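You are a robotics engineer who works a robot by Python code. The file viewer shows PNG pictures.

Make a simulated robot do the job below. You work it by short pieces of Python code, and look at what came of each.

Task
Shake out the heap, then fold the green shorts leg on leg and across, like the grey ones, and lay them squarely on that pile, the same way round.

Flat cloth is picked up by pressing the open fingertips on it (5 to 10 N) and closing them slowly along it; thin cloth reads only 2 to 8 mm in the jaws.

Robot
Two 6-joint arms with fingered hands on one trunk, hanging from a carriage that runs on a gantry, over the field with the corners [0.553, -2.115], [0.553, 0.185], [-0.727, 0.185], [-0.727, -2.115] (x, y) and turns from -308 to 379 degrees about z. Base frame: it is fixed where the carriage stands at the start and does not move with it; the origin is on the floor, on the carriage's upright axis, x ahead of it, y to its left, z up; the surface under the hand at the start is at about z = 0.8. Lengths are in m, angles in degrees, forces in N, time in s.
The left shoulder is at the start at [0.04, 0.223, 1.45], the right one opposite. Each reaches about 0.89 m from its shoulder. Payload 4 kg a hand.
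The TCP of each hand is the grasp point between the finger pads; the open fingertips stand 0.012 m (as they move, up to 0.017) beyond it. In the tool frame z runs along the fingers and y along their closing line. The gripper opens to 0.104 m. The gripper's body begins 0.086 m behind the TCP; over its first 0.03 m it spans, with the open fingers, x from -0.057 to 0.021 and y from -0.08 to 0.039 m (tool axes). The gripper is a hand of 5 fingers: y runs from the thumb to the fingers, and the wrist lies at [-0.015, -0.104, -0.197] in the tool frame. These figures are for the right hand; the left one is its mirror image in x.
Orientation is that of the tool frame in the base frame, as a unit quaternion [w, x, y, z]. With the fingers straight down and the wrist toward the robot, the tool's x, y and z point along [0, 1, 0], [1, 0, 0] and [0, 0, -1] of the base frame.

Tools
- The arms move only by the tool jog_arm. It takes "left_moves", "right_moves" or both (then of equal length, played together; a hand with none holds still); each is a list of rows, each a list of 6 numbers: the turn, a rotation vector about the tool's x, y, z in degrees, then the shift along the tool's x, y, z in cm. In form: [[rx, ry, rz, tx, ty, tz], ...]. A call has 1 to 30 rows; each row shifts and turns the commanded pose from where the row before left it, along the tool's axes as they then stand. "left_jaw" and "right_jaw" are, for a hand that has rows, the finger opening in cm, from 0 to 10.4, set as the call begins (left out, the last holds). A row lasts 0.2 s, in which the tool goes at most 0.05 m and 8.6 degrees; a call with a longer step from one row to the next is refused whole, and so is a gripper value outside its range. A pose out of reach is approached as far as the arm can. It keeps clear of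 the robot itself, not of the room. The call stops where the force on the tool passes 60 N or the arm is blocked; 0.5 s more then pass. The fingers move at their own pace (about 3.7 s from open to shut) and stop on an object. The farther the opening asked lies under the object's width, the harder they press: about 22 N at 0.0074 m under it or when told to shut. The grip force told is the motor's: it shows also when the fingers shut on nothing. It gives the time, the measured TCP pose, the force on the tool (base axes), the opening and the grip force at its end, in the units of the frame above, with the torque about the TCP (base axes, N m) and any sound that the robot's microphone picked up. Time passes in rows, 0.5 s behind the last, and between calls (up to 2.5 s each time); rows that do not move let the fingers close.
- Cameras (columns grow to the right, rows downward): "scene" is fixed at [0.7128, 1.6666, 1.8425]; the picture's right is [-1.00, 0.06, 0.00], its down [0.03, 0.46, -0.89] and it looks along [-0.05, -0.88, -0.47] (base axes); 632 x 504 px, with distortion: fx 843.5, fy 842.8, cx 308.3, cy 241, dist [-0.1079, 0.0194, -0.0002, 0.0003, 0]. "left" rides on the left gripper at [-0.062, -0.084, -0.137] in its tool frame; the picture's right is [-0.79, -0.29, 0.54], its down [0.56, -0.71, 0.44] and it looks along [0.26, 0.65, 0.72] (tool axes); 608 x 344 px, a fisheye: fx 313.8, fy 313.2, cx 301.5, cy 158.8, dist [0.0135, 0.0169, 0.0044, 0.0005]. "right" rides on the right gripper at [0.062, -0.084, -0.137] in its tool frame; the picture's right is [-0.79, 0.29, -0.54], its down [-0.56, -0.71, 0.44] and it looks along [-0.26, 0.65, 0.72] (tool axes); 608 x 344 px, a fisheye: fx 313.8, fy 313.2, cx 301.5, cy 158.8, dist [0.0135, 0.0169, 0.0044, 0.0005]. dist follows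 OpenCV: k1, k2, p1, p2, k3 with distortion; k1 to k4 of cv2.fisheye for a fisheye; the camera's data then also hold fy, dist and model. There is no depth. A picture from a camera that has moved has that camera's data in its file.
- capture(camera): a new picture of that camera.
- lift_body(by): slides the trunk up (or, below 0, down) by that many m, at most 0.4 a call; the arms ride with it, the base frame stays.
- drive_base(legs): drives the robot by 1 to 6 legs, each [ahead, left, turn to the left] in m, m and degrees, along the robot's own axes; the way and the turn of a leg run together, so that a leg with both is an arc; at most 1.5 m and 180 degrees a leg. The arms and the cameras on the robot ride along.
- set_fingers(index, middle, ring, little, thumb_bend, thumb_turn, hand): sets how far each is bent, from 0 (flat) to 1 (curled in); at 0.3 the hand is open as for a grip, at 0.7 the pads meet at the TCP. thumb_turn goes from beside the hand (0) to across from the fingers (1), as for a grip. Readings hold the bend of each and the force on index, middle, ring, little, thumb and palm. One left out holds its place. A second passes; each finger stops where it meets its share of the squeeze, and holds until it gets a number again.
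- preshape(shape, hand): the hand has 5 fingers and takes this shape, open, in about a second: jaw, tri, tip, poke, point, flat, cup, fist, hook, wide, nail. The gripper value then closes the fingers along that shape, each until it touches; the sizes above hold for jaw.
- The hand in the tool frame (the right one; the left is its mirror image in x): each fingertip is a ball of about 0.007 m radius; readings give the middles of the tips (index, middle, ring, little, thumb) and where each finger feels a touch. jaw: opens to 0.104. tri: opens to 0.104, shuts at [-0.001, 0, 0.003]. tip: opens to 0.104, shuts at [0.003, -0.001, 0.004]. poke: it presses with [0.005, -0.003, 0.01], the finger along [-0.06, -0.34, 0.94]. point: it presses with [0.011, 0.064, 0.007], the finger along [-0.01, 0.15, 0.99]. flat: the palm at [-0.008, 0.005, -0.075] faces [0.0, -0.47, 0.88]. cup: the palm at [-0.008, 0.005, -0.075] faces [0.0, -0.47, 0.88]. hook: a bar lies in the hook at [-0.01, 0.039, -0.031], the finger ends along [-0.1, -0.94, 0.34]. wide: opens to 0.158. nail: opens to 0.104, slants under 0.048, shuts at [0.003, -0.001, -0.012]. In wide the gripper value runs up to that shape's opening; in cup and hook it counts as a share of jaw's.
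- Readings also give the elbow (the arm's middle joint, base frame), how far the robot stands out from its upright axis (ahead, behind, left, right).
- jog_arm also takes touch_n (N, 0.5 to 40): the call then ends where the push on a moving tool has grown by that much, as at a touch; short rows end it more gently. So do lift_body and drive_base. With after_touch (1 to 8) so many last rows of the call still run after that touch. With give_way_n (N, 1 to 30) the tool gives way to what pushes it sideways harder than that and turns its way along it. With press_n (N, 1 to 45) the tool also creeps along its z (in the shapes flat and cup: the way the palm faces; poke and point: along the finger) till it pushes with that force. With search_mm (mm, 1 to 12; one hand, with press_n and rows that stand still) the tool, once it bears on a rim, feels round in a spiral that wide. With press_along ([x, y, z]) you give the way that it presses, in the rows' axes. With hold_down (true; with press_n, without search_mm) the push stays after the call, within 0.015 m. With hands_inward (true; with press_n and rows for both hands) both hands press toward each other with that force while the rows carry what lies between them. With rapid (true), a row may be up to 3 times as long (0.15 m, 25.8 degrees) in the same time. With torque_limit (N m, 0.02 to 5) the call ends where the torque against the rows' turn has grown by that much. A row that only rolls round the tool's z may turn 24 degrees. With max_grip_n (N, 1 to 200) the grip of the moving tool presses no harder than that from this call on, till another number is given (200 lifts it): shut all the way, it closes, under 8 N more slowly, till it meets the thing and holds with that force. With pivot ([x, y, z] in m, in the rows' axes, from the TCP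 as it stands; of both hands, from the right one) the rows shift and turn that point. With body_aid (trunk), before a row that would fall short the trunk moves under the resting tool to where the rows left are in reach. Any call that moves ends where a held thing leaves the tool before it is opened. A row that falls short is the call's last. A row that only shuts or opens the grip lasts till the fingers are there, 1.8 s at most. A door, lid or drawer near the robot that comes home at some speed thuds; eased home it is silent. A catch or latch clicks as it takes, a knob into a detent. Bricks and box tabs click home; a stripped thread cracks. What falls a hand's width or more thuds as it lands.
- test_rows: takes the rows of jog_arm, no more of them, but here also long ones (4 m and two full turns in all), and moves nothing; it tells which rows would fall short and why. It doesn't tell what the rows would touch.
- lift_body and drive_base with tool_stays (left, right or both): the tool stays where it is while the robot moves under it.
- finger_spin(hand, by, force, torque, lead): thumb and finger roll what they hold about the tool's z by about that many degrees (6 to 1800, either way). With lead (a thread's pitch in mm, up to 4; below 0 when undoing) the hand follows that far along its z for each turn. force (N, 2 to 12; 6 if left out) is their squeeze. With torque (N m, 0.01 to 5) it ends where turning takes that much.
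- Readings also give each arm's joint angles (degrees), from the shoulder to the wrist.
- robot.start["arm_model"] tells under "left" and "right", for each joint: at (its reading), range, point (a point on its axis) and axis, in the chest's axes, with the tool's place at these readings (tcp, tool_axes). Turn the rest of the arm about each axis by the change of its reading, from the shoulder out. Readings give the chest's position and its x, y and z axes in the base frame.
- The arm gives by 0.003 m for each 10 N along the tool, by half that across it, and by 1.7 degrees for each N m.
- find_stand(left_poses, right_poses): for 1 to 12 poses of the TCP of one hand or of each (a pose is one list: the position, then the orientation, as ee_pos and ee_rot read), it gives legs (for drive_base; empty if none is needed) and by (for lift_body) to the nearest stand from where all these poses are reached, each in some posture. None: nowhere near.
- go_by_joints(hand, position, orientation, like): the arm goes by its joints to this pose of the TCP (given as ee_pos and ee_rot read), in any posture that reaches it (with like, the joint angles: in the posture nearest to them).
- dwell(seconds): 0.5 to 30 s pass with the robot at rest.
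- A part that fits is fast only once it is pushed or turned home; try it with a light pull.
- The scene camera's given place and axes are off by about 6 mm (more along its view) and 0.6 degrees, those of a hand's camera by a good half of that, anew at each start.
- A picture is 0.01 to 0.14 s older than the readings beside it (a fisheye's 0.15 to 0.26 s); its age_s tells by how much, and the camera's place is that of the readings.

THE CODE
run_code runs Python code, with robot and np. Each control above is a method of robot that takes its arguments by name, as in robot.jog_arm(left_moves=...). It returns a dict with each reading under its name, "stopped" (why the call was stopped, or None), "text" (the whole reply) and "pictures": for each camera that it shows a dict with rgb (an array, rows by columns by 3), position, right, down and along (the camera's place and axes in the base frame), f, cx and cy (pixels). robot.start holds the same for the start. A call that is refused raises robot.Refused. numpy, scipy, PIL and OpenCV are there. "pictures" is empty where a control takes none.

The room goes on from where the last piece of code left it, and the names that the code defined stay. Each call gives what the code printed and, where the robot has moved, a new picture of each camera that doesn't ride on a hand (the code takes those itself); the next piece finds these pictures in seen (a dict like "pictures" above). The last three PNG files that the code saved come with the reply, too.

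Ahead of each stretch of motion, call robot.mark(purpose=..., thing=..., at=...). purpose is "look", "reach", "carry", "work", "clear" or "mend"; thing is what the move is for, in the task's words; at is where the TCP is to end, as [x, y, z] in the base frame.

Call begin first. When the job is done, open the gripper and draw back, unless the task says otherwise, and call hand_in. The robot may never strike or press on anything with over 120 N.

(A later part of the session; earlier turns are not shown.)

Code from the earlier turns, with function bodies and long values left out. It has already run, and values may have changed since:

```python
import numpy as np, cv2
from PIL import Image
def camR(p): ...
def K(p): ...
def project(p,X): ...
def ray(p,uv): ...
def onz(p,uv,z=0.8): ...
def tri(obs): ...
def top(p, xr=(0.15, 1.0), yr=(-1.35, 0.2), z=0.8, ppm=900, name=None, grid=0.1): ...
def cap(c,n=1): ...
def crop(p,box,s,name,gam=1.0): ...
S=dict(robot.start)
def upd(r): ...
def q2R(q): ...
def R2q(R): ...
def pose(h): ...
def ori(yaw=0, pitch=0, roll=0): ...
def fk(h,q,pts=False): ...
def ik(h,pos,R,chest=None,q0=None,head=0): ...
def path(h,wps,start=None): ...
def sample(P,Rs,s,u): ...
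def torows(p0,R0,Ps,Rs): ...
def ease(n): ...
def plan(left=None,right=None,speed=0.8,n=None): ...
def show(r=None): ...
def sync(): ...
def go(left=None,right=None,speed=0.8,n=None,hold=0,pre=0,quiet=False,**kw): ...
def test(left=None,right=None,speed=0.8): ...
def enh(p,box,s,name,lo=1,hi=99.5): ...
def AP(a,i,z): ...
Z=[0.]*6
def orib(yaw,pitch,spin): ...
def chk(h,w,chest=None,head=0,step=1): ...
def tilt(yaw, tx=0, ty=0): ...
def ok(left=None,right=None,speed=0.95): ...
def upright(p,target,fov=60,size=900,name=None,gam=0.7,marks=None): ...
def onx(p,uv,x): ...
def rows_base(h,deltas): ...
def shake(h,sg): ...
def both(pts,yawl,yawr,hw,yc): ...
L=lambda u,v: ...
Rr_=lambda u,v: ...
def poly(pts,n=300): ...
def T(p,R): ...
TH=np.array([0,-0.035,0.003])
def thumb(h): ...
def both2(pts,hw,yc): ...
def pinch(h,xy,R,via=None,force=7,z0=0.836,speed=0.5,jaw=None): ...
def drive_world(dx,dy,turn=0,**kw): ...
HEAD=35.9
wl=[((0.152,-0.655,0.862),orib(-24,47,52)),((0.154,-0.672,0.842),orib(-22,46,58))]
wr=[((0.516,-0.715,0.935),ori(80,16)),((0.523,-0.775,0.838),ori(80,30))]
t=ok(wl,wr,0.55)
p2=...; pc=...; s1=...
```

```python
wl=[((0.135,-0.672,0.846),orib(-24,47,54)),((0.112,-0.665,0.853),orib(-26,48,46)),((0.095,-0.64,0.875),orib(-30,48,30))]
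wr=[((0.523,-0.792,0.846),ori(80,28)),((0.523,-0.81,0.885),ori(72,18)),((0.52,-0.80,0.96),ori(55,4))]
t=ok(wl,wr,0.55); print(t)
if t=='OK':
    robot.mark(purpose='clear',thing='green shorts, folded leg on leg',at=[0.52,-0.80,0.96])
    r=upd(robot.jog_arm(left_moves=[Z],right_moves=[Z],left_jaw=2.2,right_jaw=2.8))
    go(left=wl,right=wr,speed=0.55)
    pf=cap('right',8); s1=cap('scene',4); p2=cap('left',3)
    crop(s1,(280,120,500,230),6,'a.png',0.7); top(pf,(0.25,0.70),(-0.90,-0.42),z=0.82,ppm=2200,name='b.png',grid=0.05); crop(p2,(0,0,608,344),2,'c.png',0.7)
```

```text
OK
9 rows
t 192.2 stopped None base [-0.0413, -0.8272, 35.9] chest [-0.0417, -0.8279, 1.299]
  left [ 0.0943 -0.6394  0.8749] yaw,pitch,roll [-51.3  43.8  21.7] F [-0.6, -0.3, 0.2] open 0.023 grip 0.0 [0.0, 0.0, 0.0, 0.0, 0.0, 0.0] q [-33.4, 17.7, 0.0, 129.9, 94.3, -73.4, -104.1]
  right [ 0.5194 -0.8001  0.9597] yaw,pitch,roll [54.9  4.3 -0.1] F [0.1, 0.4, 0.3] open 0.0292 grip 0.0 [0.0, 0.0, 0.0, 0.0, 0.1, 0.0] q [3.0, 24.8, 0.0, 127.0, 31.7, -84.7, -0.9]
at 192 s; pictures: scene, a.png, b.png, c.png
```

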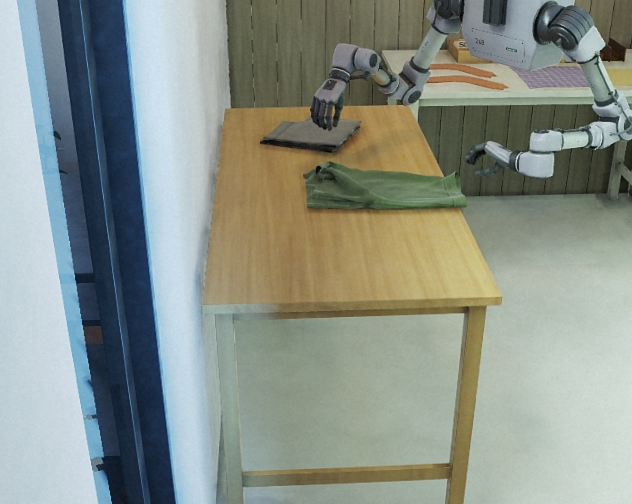

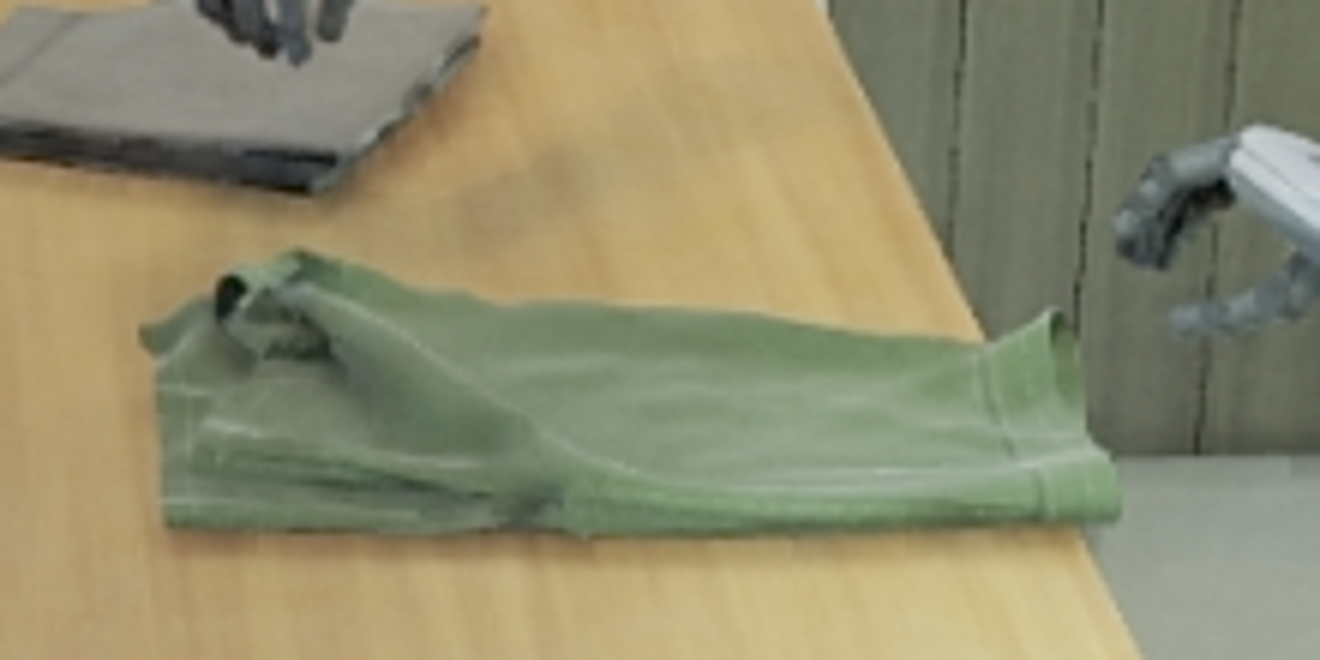

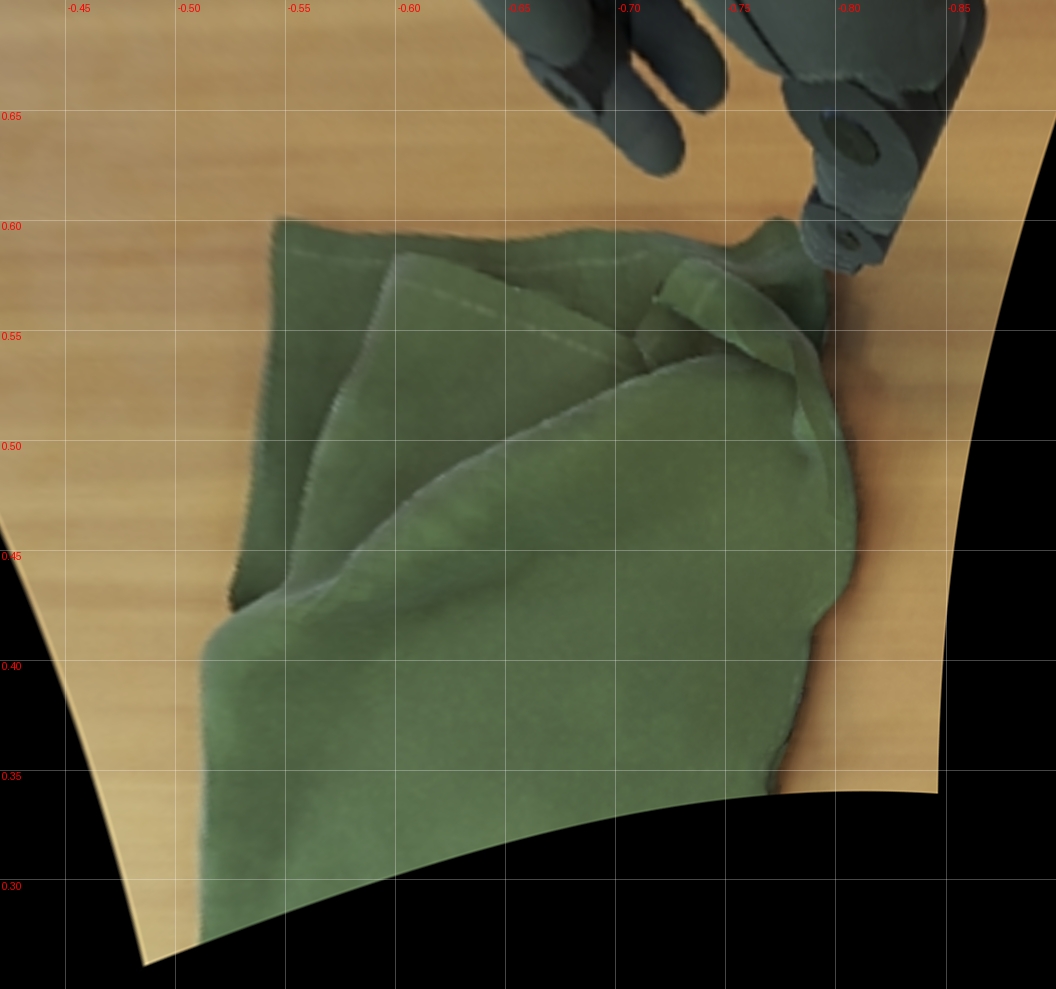

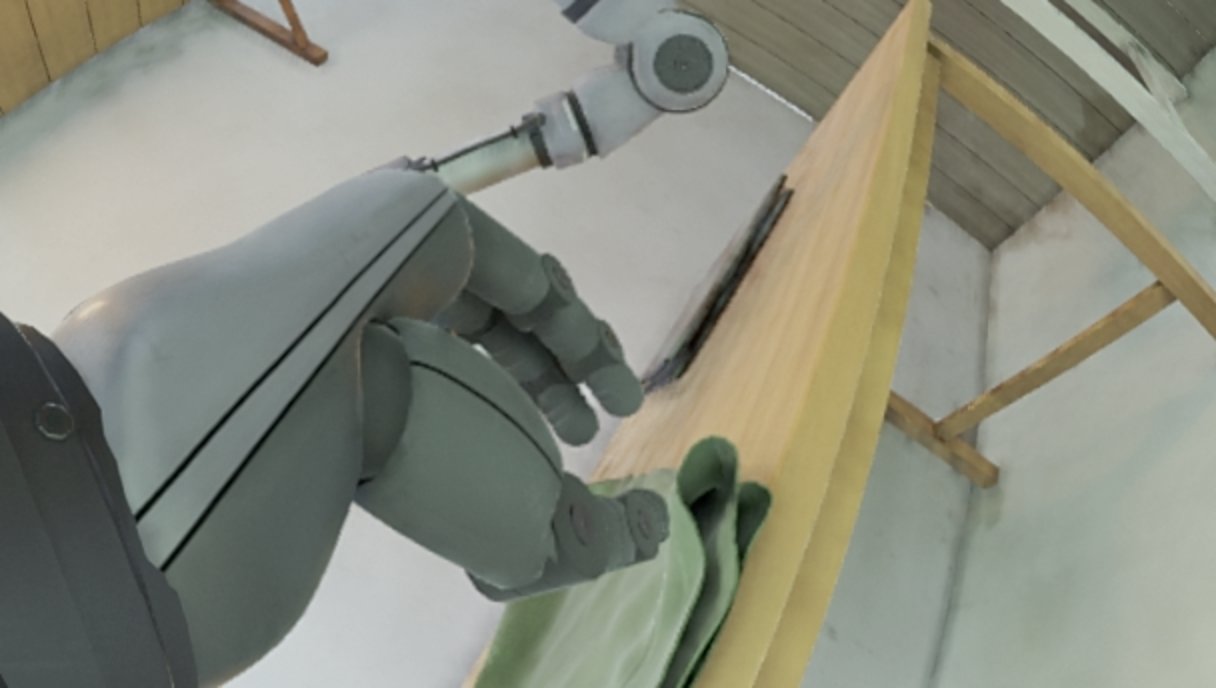

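```python
print(project(pf,[(0.56,-0.75,0.82)]))
enh(pf,(130,130,300,300),6,'a.png'); s1=cap('scene',12); enh(s1,(298,152,378,215),14,'b.png')
```

```text
[[241.07173862 219.90989278]]
at 192 s; pictures: a.png, b.png
```

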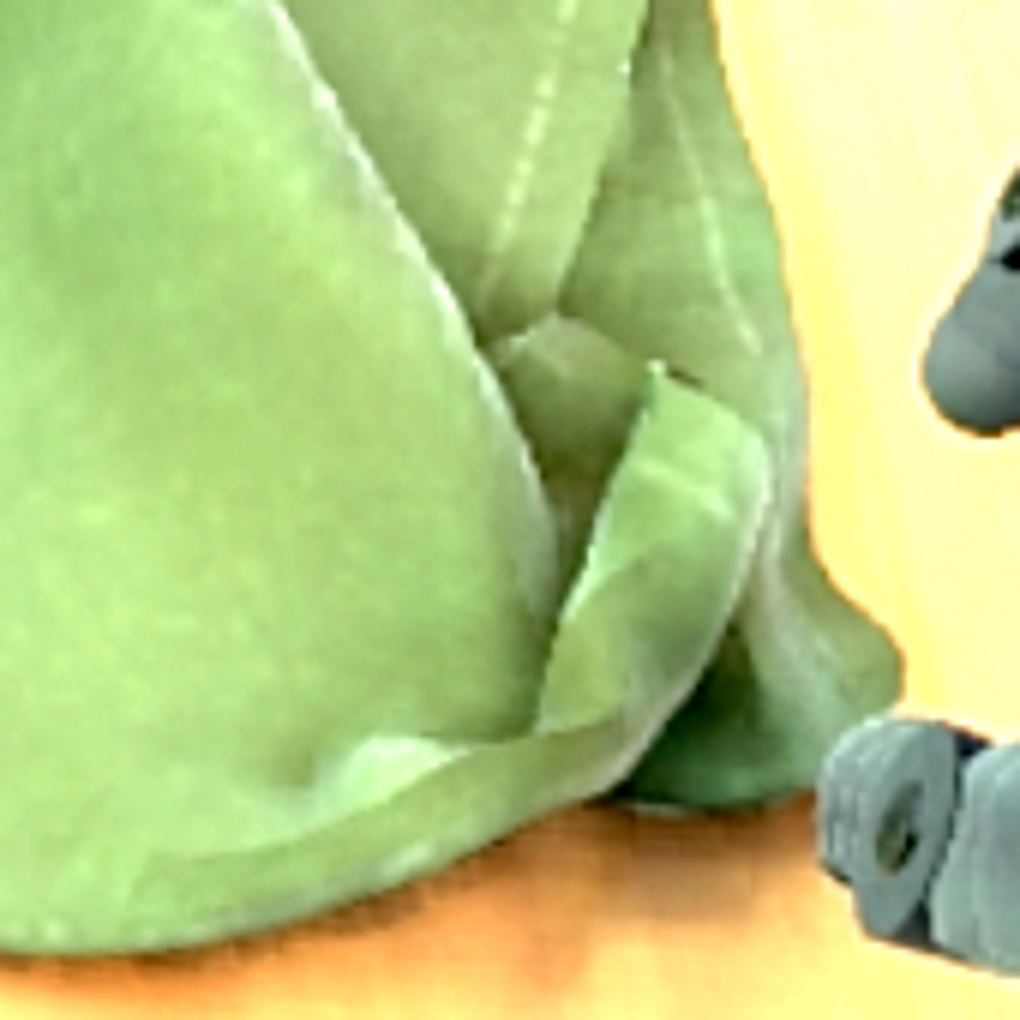

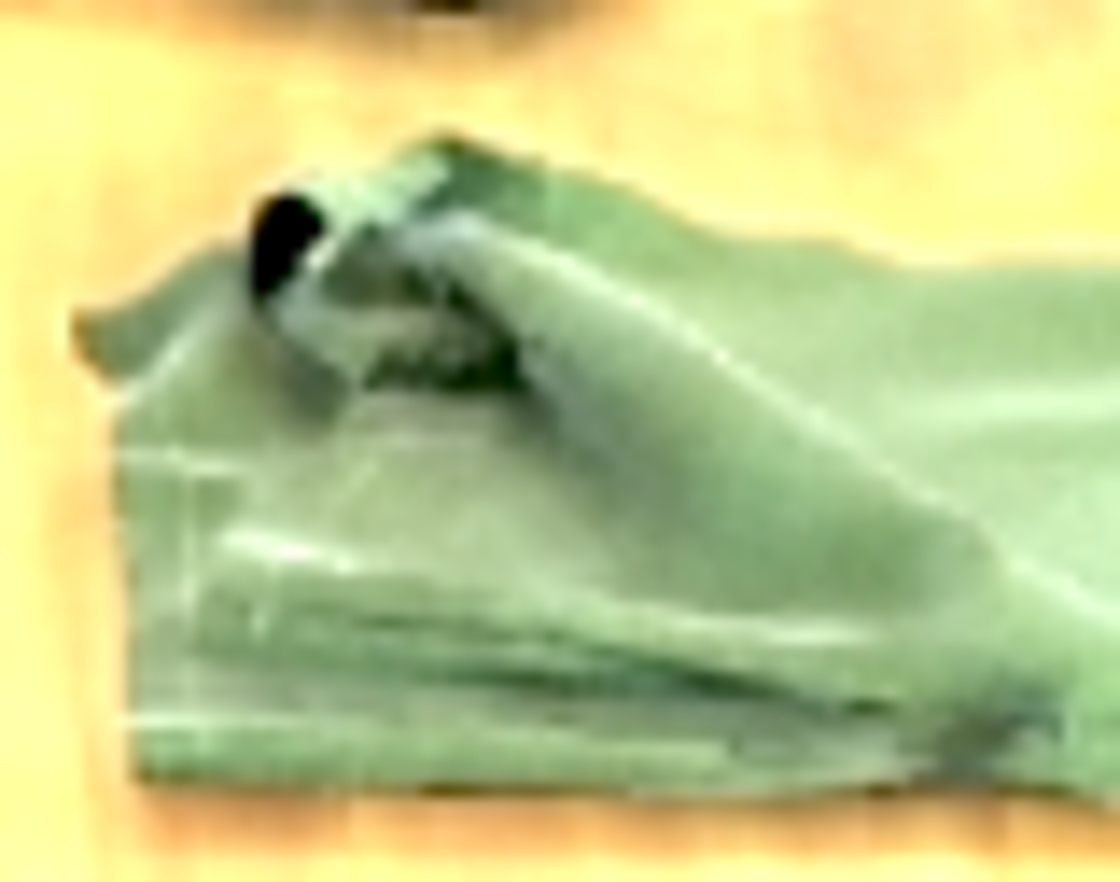

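```python
def rel(f,l,z,yaw,pitch=0,roll=0):
    c=np.array(S['chest position']); h=S['robot x, y, heading'][2]; th=np.radians(h)
    return ((c[0]+f*np.cos(th)-l*np.sin(th),c[1]+f*np.sin(th)+l*np.cos(th),z),ori(yaw+h,pitch,roll))
for h,pos,yw in(('left',(0.575,-0.605,0.823),-60),('left',(0.59,-0.555,0.84),-50),('right',(0.55,-0.75,0.858),60),('right',(0.59,-0.785,0.84),50)):
    print(h,ik(h,pos,ori(yw),[-0.04,-0.675,1.299],q0=[30,0,0,60,20,-60,-50]))
wl=[rel(0.33,0.11,0.905,-68,28),rel(0.55,0.13,0.93,-55,0)]; wr=[rel(0.50,-0.24,0.96,32,2),rel(0.53,-0.14,0.955,50,0)]
t=ok(wl,wr,0.8); print(t); 
if t=='OK':
    robot.mark(purpose='mend',thing='green shorts, hem of the upper leg',at=[0.575,-0.605,0.823])
    go(left=wl,right=wr,speed=0.8,left_jaw=3.6,right_jaw=4.0,quiet=True)
    drive_world(0.0,0.153,-35.9)
    pg=cap('right',8); ph=cap('left',8); s1=cap('scene',4)
    top(pg,(0.40,0.68),(-0.85,-0.48),z=0.82,ppm=3000,name='a.png',grid=0.02); top(ph,(0.40,0.68),(-0.85,-0.48),z=0.82,ppm=3000,name='b.png',grid=0.02)
    I=Image.new('RGB',(1224,1032)); I.paste(crop(pg,(100,0,304,344),3,'c.png',0.8),(0,0)); I.paste(crop(ph,(304,0,508,344),3,'c.png',0.8),(612,0)); I.save('c.png')
```

```text
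left (array([ 35., -12.,   0.,  62.,  20., -76., -56.]), 0.0)
left (array([ 34.,  -8.,   0.,  67.,  20., -75., -48.]), 0.0)
right (array([ 30., -13.,   0.,  76.,  18., -85., -53.]), 0.0)
right (array([ 34.,  -9.,   0.,  66.,  19., -75., -47.]), 0.0)
OK
t 197.4 stopped None base [-0.0421, -0.6744, 0.6] chest [-0.0429, -0.675, 1.2989]
  left [ 0.5043 -0.5363  0.9301] yaw,pitch,roll [-54.3  -0.    0.3] F [-0.1, 0.2, 0.0] open 0.0356 grip 0.0 [0.0, 0.0, 0.0, 0.1, 0.0, 0.0] q [25.3, -9.2, 0.0, 99.0, 20.6, -100.1, -44.8]
  right [ 0.4889 -0.8064  0.9551] yaw,pitch,roll [50.7  0.1 -0.1] F [0.3, 0.3, 0.4] open 0.0396 grip 0.1 [0.0, 0.0, 0.1, 0.1, 0.0, 0.1] q [23.3, -10.3, 0.0, 107.0, 17.7, -103.8, -39.6]
at 197 s; pictures: scene, a.png, b.png, c.png
```

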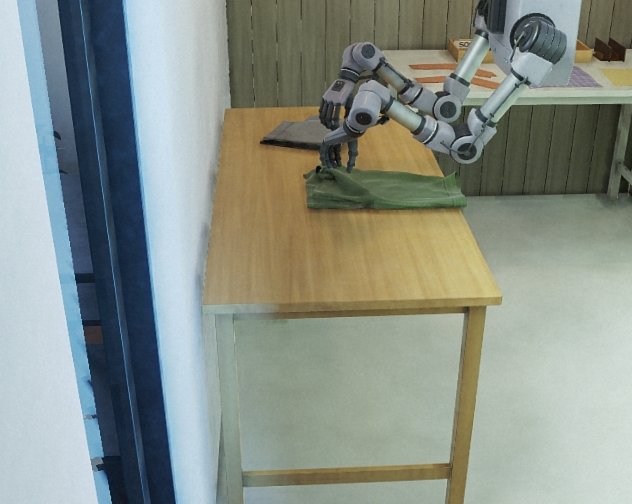

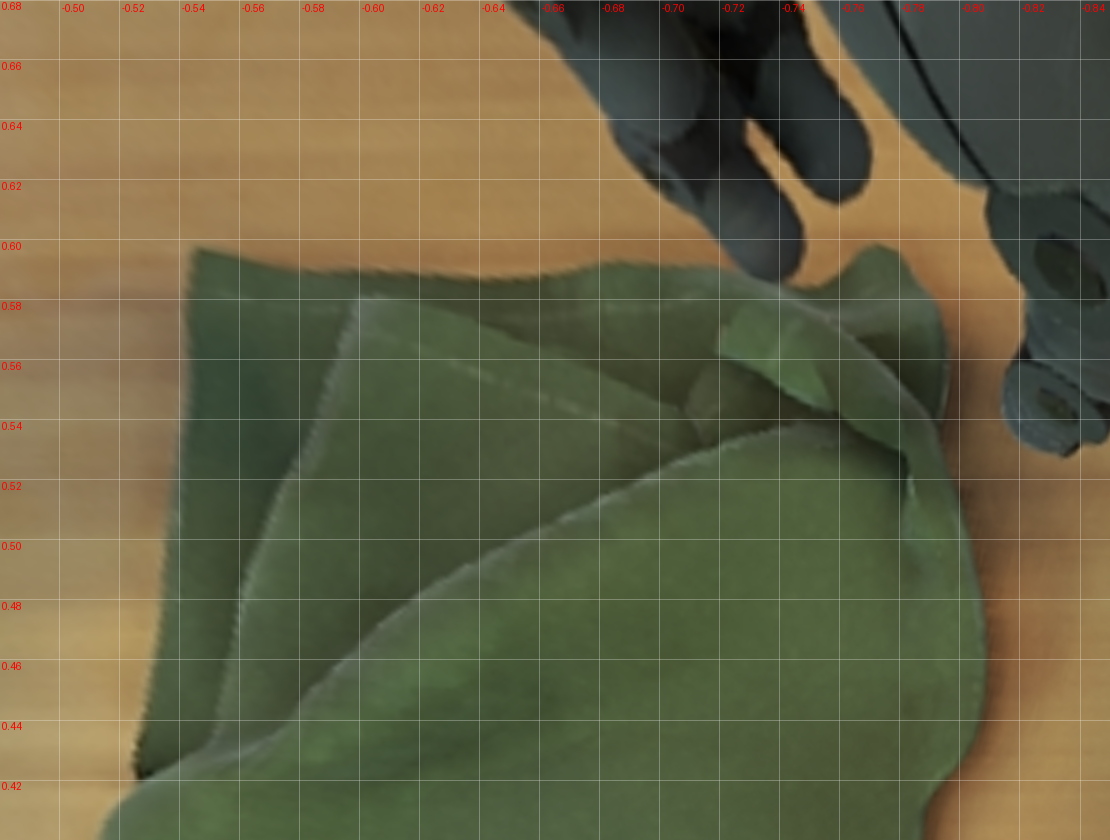

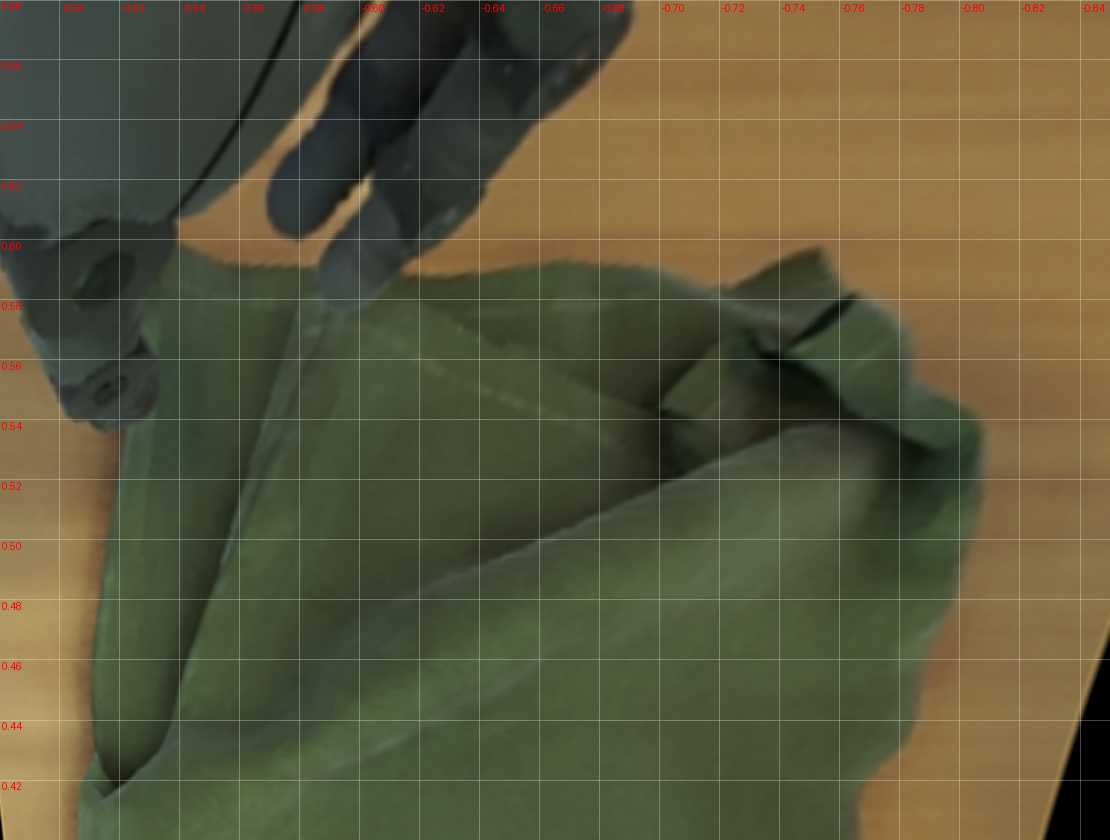

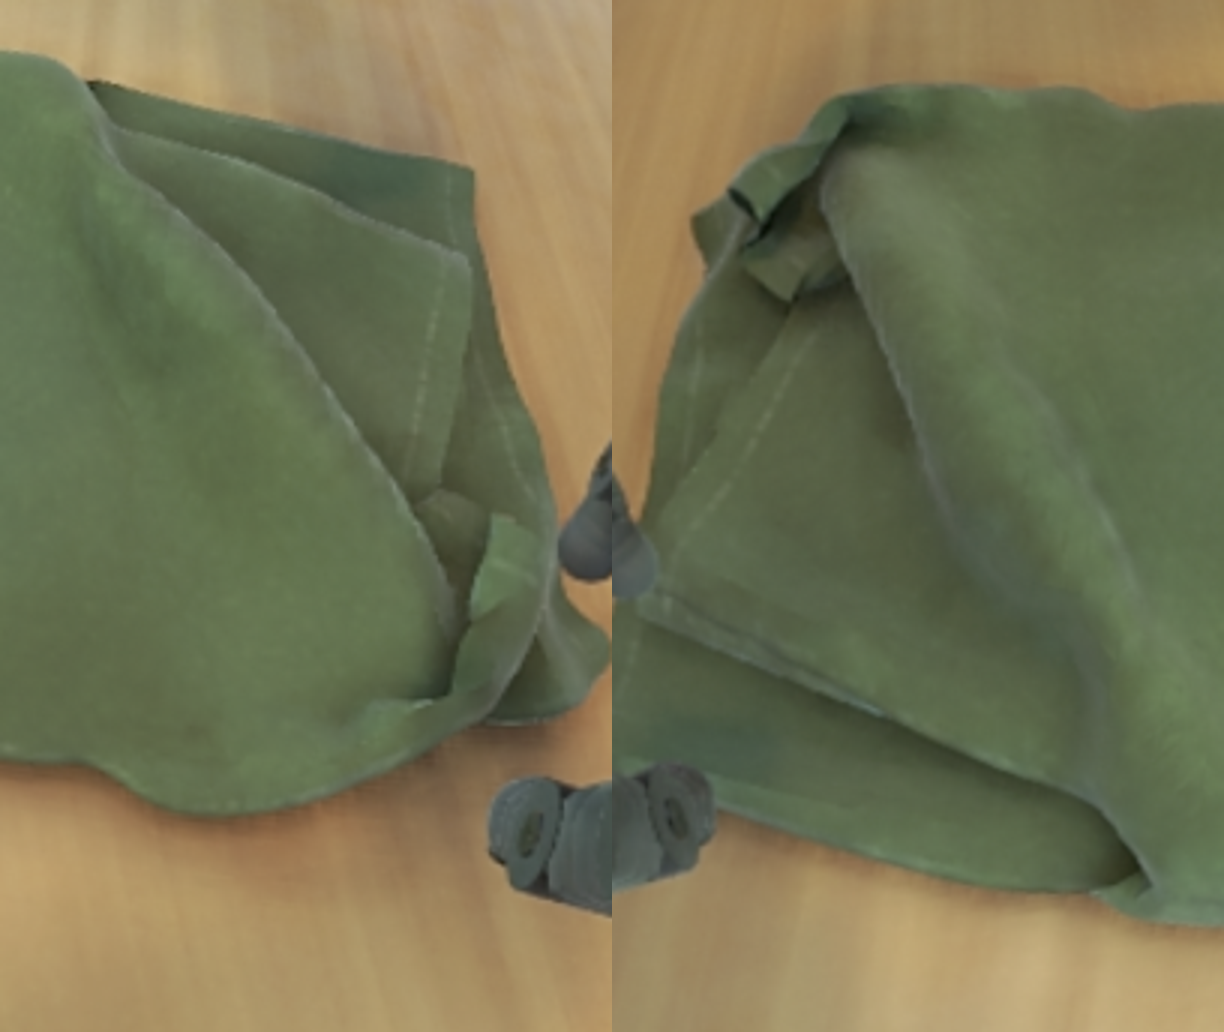

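```python
import inspect
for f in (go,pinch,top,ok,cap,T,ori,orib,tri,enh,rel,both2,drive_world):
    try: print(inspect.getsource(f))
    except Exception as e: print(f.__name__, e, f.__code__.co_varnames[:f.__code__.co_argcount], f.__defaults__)
print(S.keys())
pg=cap('right','pg'); ph=cap('left','ph'); s1=cap('scene','s1')
```

```text
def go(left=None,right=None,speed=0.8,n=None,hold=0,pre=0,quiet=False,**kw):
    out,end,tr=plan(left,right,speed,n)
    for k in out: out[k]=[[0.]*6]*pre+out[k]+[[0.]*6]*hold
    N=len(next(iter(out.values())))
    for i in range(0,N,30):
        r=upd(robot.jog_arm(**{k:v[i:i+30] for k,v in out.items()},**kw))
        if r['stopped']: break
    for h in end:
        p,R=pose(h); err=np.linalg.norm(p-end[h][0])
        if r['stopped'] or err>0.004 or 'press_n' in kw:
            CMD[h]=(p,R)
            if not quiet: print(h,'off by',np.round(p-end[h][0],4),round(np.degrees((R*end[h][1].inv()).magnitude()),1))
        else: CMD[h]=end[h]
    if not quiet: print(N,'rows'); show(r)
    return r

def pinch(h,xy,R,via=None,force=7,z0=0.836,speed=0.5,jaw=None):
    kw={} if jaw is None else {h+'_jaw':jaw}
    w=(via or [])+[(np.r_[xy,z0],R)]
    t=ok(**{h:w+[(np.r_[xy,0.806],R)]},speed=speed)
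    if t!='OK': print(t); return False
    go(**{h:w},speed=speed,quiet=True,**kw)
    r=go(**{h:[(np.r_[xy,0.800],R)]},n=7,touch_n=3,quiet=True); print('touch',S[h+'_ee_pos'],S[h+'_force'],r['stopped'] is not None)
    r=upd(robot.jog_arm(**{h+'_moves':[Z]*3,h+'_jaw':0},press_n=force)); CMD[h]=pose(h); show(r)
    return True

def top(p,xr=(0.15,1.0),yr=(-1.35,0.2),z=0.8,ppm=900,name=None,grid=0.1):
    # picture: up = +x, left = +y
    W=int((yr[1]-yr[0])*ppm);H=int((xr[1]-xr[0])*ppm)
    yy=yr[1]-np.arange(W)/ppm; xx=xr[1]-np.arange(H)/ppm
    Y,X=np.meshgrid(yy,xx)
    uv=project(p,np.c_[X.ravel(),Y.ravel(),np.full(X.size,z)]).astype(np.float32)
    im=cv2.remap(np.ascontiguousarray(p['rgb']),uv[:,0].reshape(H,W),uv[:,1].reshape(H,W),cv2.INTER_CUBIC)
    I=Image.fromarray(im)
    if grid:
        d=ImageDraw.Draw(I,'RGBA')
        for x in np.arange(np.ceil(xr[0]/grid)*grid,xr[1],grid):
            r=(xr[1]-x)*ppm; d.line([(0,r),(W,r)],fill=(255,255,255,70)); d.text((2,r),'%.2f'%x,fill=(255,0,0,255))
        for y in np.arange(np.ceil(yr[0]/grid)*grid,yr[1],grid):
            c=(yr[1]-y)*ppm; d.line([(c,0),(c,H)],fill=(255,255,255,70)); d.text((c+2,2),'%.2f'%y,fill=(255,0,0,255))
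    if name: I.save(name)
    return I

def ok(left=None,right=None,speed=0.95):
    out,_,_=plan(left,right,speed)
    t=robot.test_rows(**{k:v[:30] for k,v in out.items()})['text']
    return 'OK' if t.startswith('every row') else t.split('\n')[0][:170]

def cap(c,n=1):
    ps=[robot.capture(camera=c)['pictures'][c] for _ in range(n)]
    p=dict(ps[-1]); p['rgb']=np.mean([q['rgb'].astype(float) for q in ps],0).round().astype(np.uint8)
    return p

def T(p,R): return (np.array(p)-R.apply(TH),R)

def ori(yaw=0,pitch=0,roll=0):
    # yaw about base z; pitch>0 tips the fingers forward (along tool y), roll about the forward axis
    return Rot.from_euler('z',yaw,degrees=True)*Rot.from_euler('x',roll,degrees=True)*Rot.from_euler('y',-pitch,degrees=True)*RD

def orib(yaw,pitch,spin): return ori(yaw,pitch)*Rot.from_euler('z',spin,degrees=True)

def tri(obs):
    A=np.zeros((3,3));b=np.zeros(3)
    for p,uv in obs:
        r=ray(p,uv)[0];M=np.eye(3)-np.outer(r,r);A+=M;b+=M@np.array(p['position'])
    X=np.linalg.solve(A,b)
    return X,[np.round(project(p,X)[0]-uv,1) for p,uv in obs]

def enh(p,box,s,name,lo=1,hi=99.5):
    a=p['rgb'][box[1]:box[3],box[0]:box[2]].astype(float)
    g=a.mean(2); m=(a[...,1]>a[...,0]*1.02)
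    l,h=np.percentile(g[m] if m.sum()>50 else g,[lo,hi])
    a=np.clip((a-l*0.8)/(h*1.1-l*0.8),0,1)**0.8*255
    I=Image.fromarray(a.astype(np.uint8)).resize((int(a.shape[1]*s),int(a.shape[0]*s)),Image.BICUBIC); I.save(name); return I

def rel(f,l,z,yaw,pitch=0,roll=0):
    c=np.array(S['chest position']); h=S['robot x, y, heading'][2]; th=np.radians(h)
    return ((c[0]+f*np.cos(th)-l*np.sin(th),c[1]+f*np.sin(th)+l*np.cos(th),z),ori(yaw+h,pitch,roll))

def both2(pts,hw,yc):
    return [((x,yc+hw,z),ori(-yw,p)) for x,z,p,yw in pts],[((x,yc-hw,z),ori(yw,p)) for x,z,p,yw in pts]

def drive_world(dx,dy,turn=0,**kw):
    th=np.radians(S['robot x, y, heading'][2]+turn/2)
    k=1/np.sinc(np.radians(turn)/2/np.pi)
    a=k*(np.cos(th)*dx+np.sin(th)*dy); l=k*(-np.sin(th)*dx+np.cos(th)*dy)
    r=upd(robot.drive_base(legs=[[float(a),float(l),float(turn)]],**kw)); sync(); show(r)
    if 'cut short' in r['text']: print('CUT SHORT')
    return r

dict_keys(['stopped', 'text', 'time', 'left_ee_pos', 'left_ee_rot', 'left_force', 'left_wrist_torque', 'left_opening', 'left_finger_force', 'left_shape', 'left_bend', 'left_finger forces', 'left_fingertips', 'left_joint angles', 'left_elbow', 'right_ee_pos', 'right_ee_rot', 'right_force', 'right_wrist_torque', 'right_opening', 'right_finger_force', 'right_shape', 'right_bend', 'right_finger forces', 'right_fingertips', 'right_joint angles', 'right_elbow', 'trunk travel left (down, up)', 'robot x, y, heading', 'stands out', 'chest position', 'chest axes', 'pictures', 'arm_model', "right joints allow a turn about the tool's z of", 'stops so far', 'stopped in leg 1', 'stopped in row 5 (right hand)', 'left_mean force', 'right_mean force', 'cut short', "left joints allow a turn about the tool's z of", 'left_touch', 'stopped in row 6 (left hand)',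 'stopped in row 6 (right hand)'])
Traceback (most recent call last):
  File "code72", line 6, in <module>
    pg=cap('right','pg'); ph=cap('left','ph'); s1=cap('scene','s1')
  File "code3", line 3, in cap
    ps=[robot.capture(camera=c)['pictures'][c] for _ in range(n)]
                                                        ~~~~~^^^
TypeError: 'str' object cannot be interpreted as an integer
at 197 s; pictures: none, as the robot has not moved
```

```python
pg=cap('right',4); ph=cap('left',4); s1=cap('scene',6)
enh(pg,(0,0,608,344),2,'a.png'); enh(ph,(0,0,608,344),2,'b.png')
uv=project(s1,np.array([[0.4,-0.65,0.8]]))[0]; print(uv)
u,v=map(int,uv); enh(s1,(u-110,v-60,u+110,v+60),5,'c.png')
print(S['left_ee_pos'],S['right_ee_pos'],TH)
```

```text
[367.13941603 187.8341625 ]
[0.5043, -0.5363, 0.9301] [0.4889, -0.8064, 0.9551] [ 0.    -0.035  0.003]
at 197 s; pictures: a.png, b.png, c.png
```

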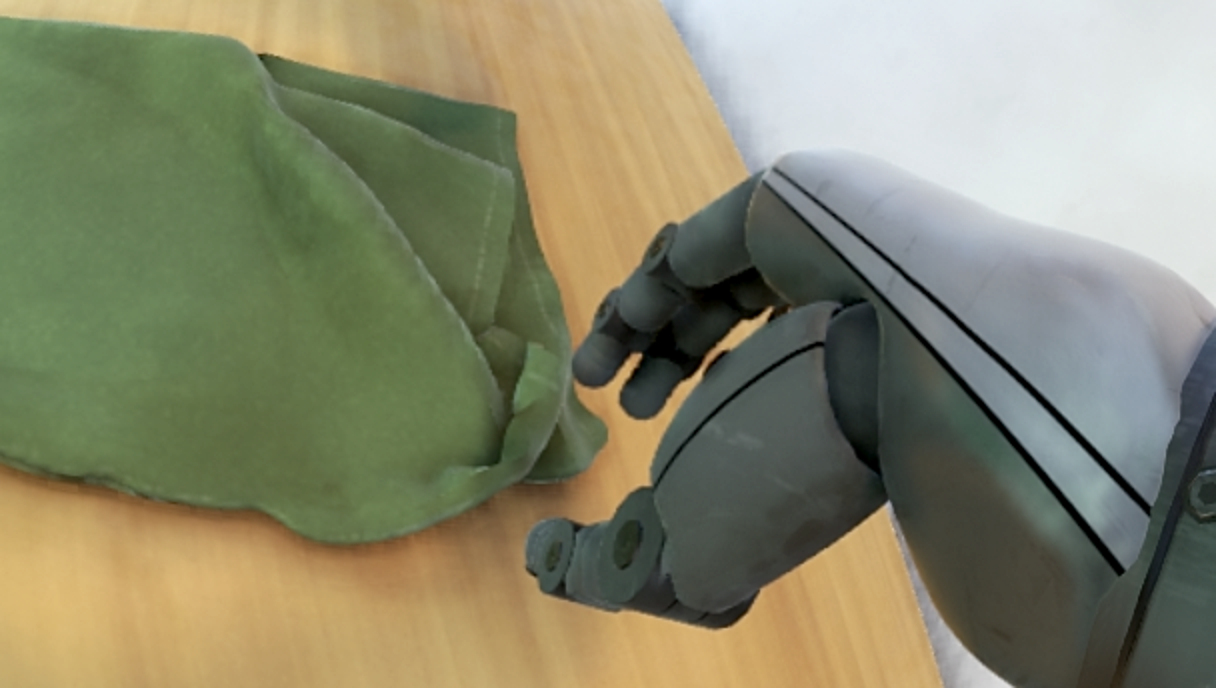

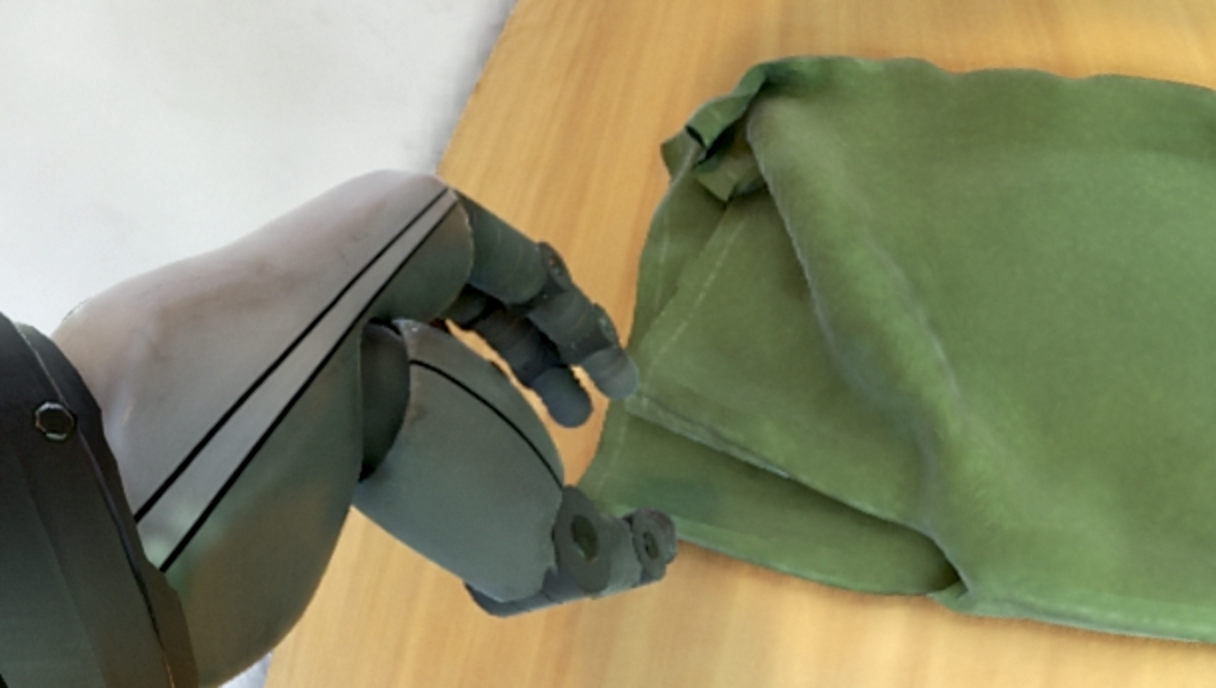

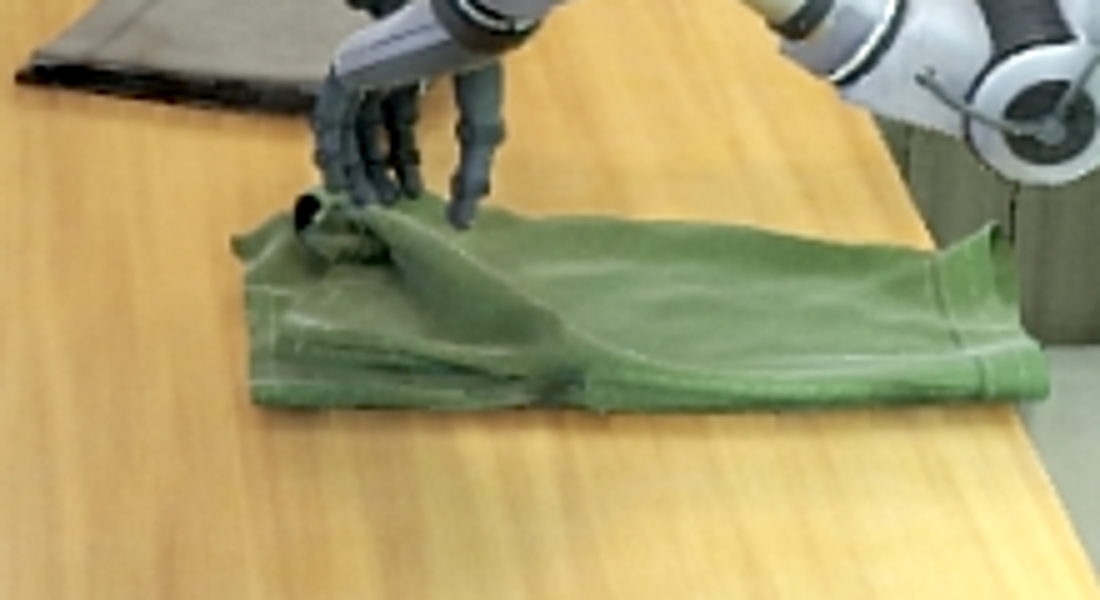

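```python
enh(pg,(200,130,330,260),7,'a.png'); enh(ph,(300,20,430,130),7,'b.png')
print(tri([(pg,(271,175)),(ph,(348,69))]))
print(tri([(pg,(271,175)),(s1,(318.6,169.4))]))
print(tri([(pg,(256,86)),(ph,(315,203))]))
print(tri([(pg,(303,217)),(ph,(331,72))]))
for z in (0.805,0.81,0.815,0.82): print(z,onz(pg,(256,86),z),onz(ph,(315,203),z),onz(pg,(258,56),z),onz(pg,(303,217),z),onz(ph,(331,72),z))
enh(s1,(295,150,365,215),14,'c.png')
```

```text
(array([ 0.55797358, -0.73152243,  0.83929488]), [array([ 0.3, -0.1]), array([0.3, 0.1])])
(array([ 0.54968903, -0.72943735,  0.835469  ]), [array([-8.8, -0.1]), array([-2.5, -1.5])])
(array([ 0.59146118, -0.58745816,  0.80353156]), [array([-1.5,  0.4]), array([-1.9, -0.4])])
(array([ 0.61115889, -0.77183145,  0.80079592]), [array([-0.4,  0.1]), array([-0.3, -0. ])])
0.805 [[ 0.59300306 -0.58770222  0.805     ]] [[ 0.58786097 -0.58657707  0.805     ]] [[ 0.61016146 -0.52861721  0.805     ]] [[ 0.60846345 -0.77265711  0.805     ]] [[ 0.60735736 -0.76732005  0.805     ]]
0.81 [[ 0.58941564 -0.59197668  0.81      ]] [[ 0.58436458 -0.58498478  0.81      ]] [[ 0.6062748  -0.53392211  0.81      ]] [[ 0.6046064  -0.77370599  0.81      ]] [[ 0.6034882  -0.76227186  0.81      ]]
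0.815 [[ 0.58582821 -0.59625115  0.815     ]] [[ 0.5808682  -0.58339248  0.815     ]] [[ 0.60238813 -0.539227    0.815     ]] [[ 0.60074935 -0.77475487  0.815     ]] [[ 0.59961903 -0.75722368  0.815     ]]
0.82 [[ 0.58224078 -0.60052561  0.82      ]] [[ 0.57737181 -0.58180018  0.82      ]] [[ 0.59850146 -0.5445319   0.82      ]] [[ 0.59689229 -0.77580375  0.82      ]] [[ 0.59574987 -0.75217549  0.82      ]]
at 197 s; pictures: a.png, b.png, c.png
```

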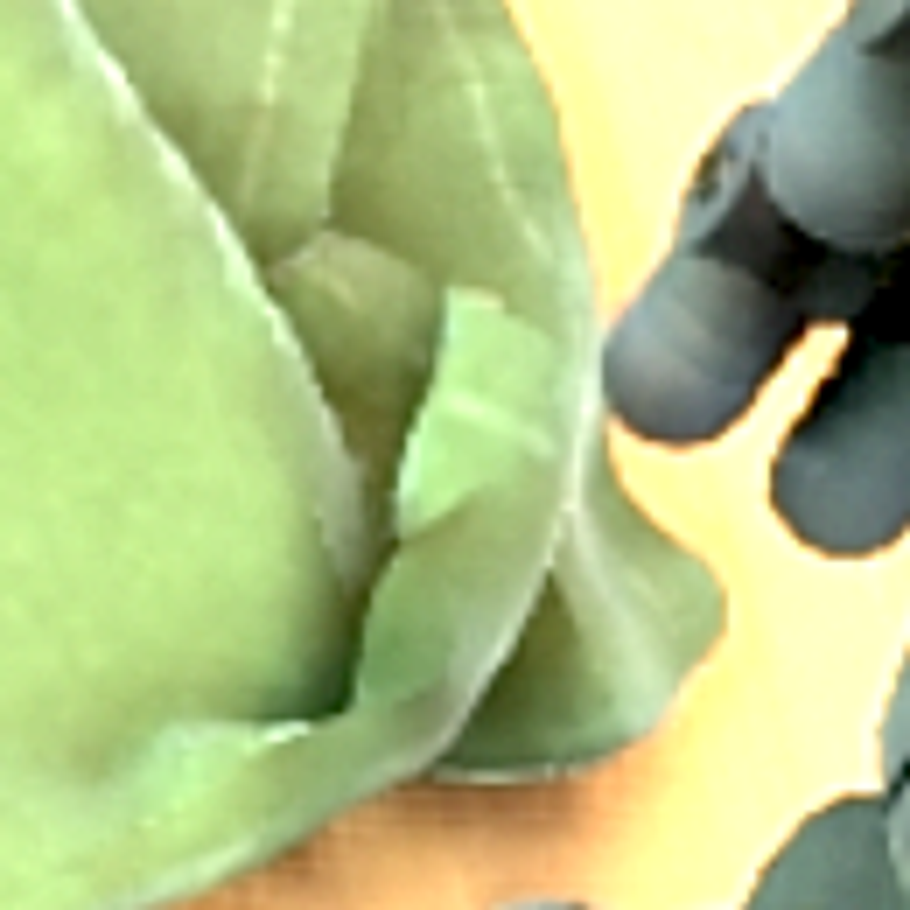

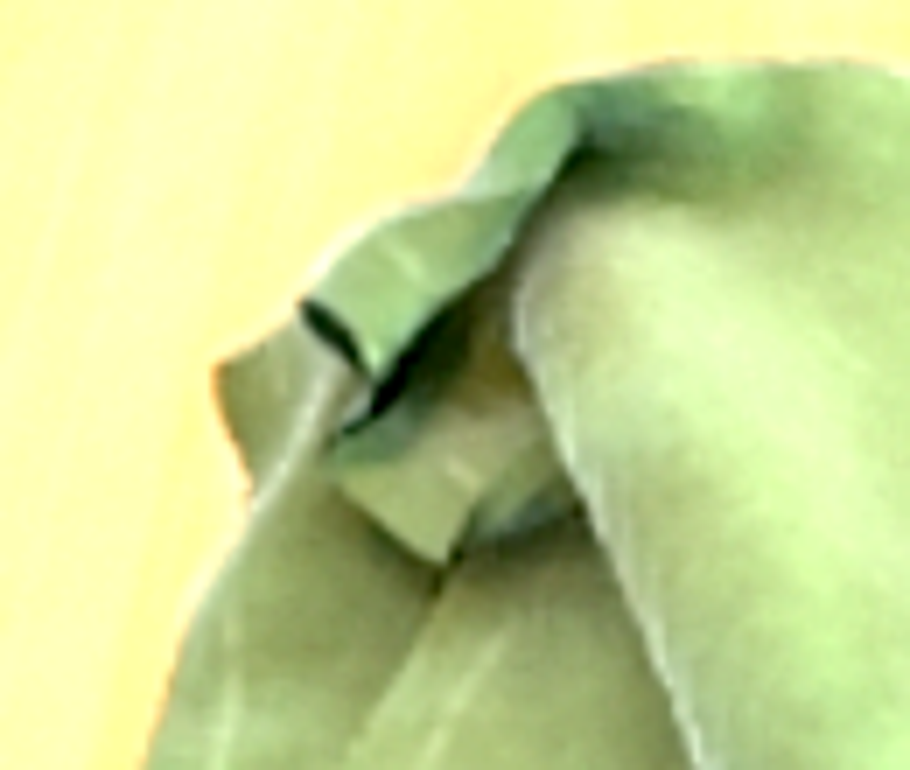

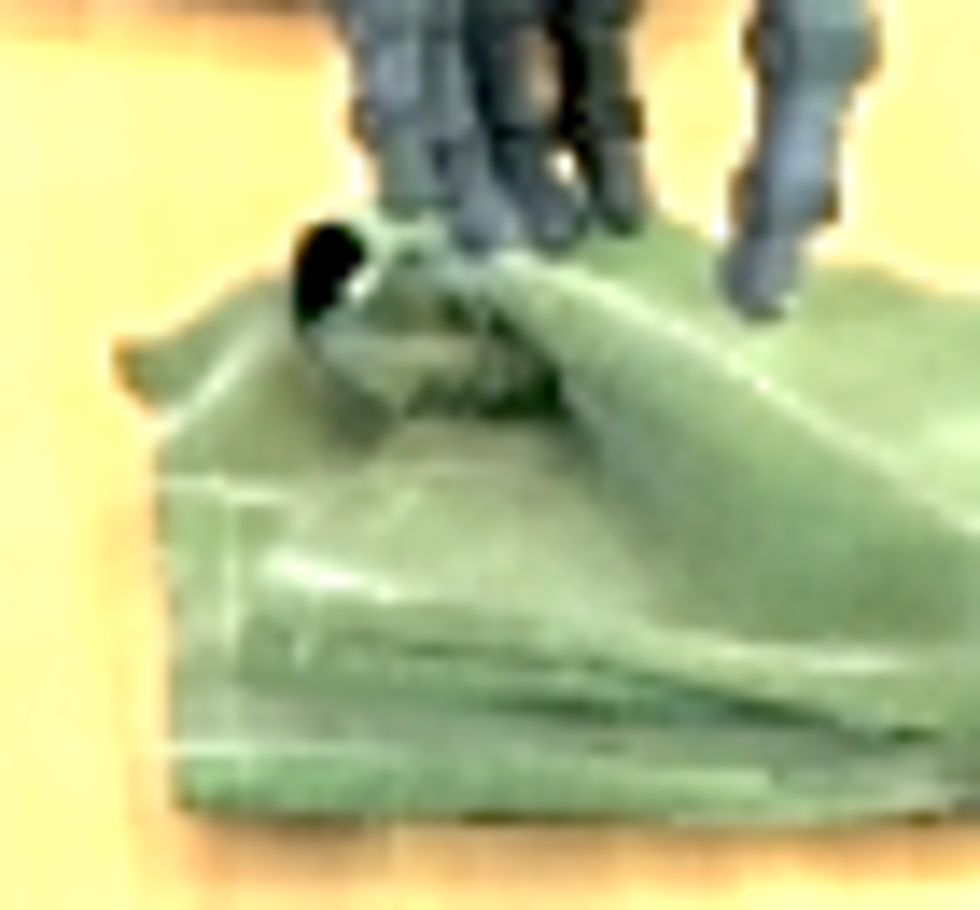

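```python
R_=lambda u,v:(200+u/7,130+v/7); L_=lambda u,v:(300+u/7,20+v/7)
print('corner',tri([(pg,R_(450,288)),(ph,L_(375,378))]))
print('corner2',tri([(pg,R_(555,345)),(ph,L_(305,300))]))
print('stitch',tri([(pg,R_(490,420)),(ph,L_(400,255))]))
print('kink',tri([(pg,R_(400,535)),(ph,L_(525,205))]))
print('base',tri([(pg,R_(345,715)),(ph,L_(590,140))]))
print('z',tri([(pg,R_(320,232)),(ph,L_(445,565))]))
top(pg,(0.35,0.68),(-0.86,-0.46),z=0.807,ppm=2000,name='a.png',grid=0.05)
top(ph,(0.35,0.68),(-0.86,-0.46),z=0.807,ppm=2000,name='b.png',grid=0.05)
for yw in (-30,-15,0,15,30):
    print(yw,ok(right=[((0.545,-0.745,0.88),ori(yw,0)),((0.548,-0.742,0.835),ori(yw,0)),((0.58,-0.77,0.87),ori(yw+10,0)),((0.60,-0.775,0.83),ori(yw+20,0))]))
```

```text
corner (array([ 0.55250026, -0.72573192,  0.83600437]), [array([-0.3,  0.1]), array([-0.3, -0. ])])
corner2 (array([ 0.56298126, -0.73849919,  0.8436812 ]), [array([-0.,  0.]), array([-0.,  0.])])
stitch (array([ 0.54985274, -0.7481744 ,  0.84037982]), [array([-0.9,  0.2]), array([-0.8, -0.1])])
kink (array([ 0.53345952, -0.76174951,  0.83358921]), [array([-2.3,  0.5]), array([-1.9, -0.3])])
base (array([ 0.52533526, -0.78374797,  0.82440945]), [array([-0.4,  0.1]), array([-0.3, -0. ])])
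z (array([ 0.54778338, -0.70505374,  0.81181889]), [array([ 0.2, -0. ]), array([0.2, 0.1])])
-30 right hand would fall short: row 2, 3, 4, 5, 6, 7, 8, 9, 10, 11, 12 (row 2: the arm would meet the robot's body; short by 0.005 m and 3.0 degrees; another posture of the 
-15 right hand would fall short: row 2, 3, 4, 5, 6, 7, 8, 9, 10 (row 2: the arm would meet the robot's body; short by 0.007 m and 4.0 degrees; the last pose is in reach with 
0 right hand would fall short: row 2, 3, 4, 5, 6, 7, 8 (row 2: the arm would meet the robot's body; short by 0.01 m and 4.0 degrees; another posture of the arm reaches the 
15 right hand would fall short: row 2, 3, 4, 5, 6 (row 2: the arm would meet the robot's body; short by 0.017 m and 5.0 degrees; another posture of the arm reaches the last 
30 right hand would fall short: row 2, 3, 4 (row 2: the arm would meet the robot's body; short by 0.035 m and 6.0 degrees; another posture of the arm reaches the last pose;
at 197 s; pictures: scene, a.png, b.png
```

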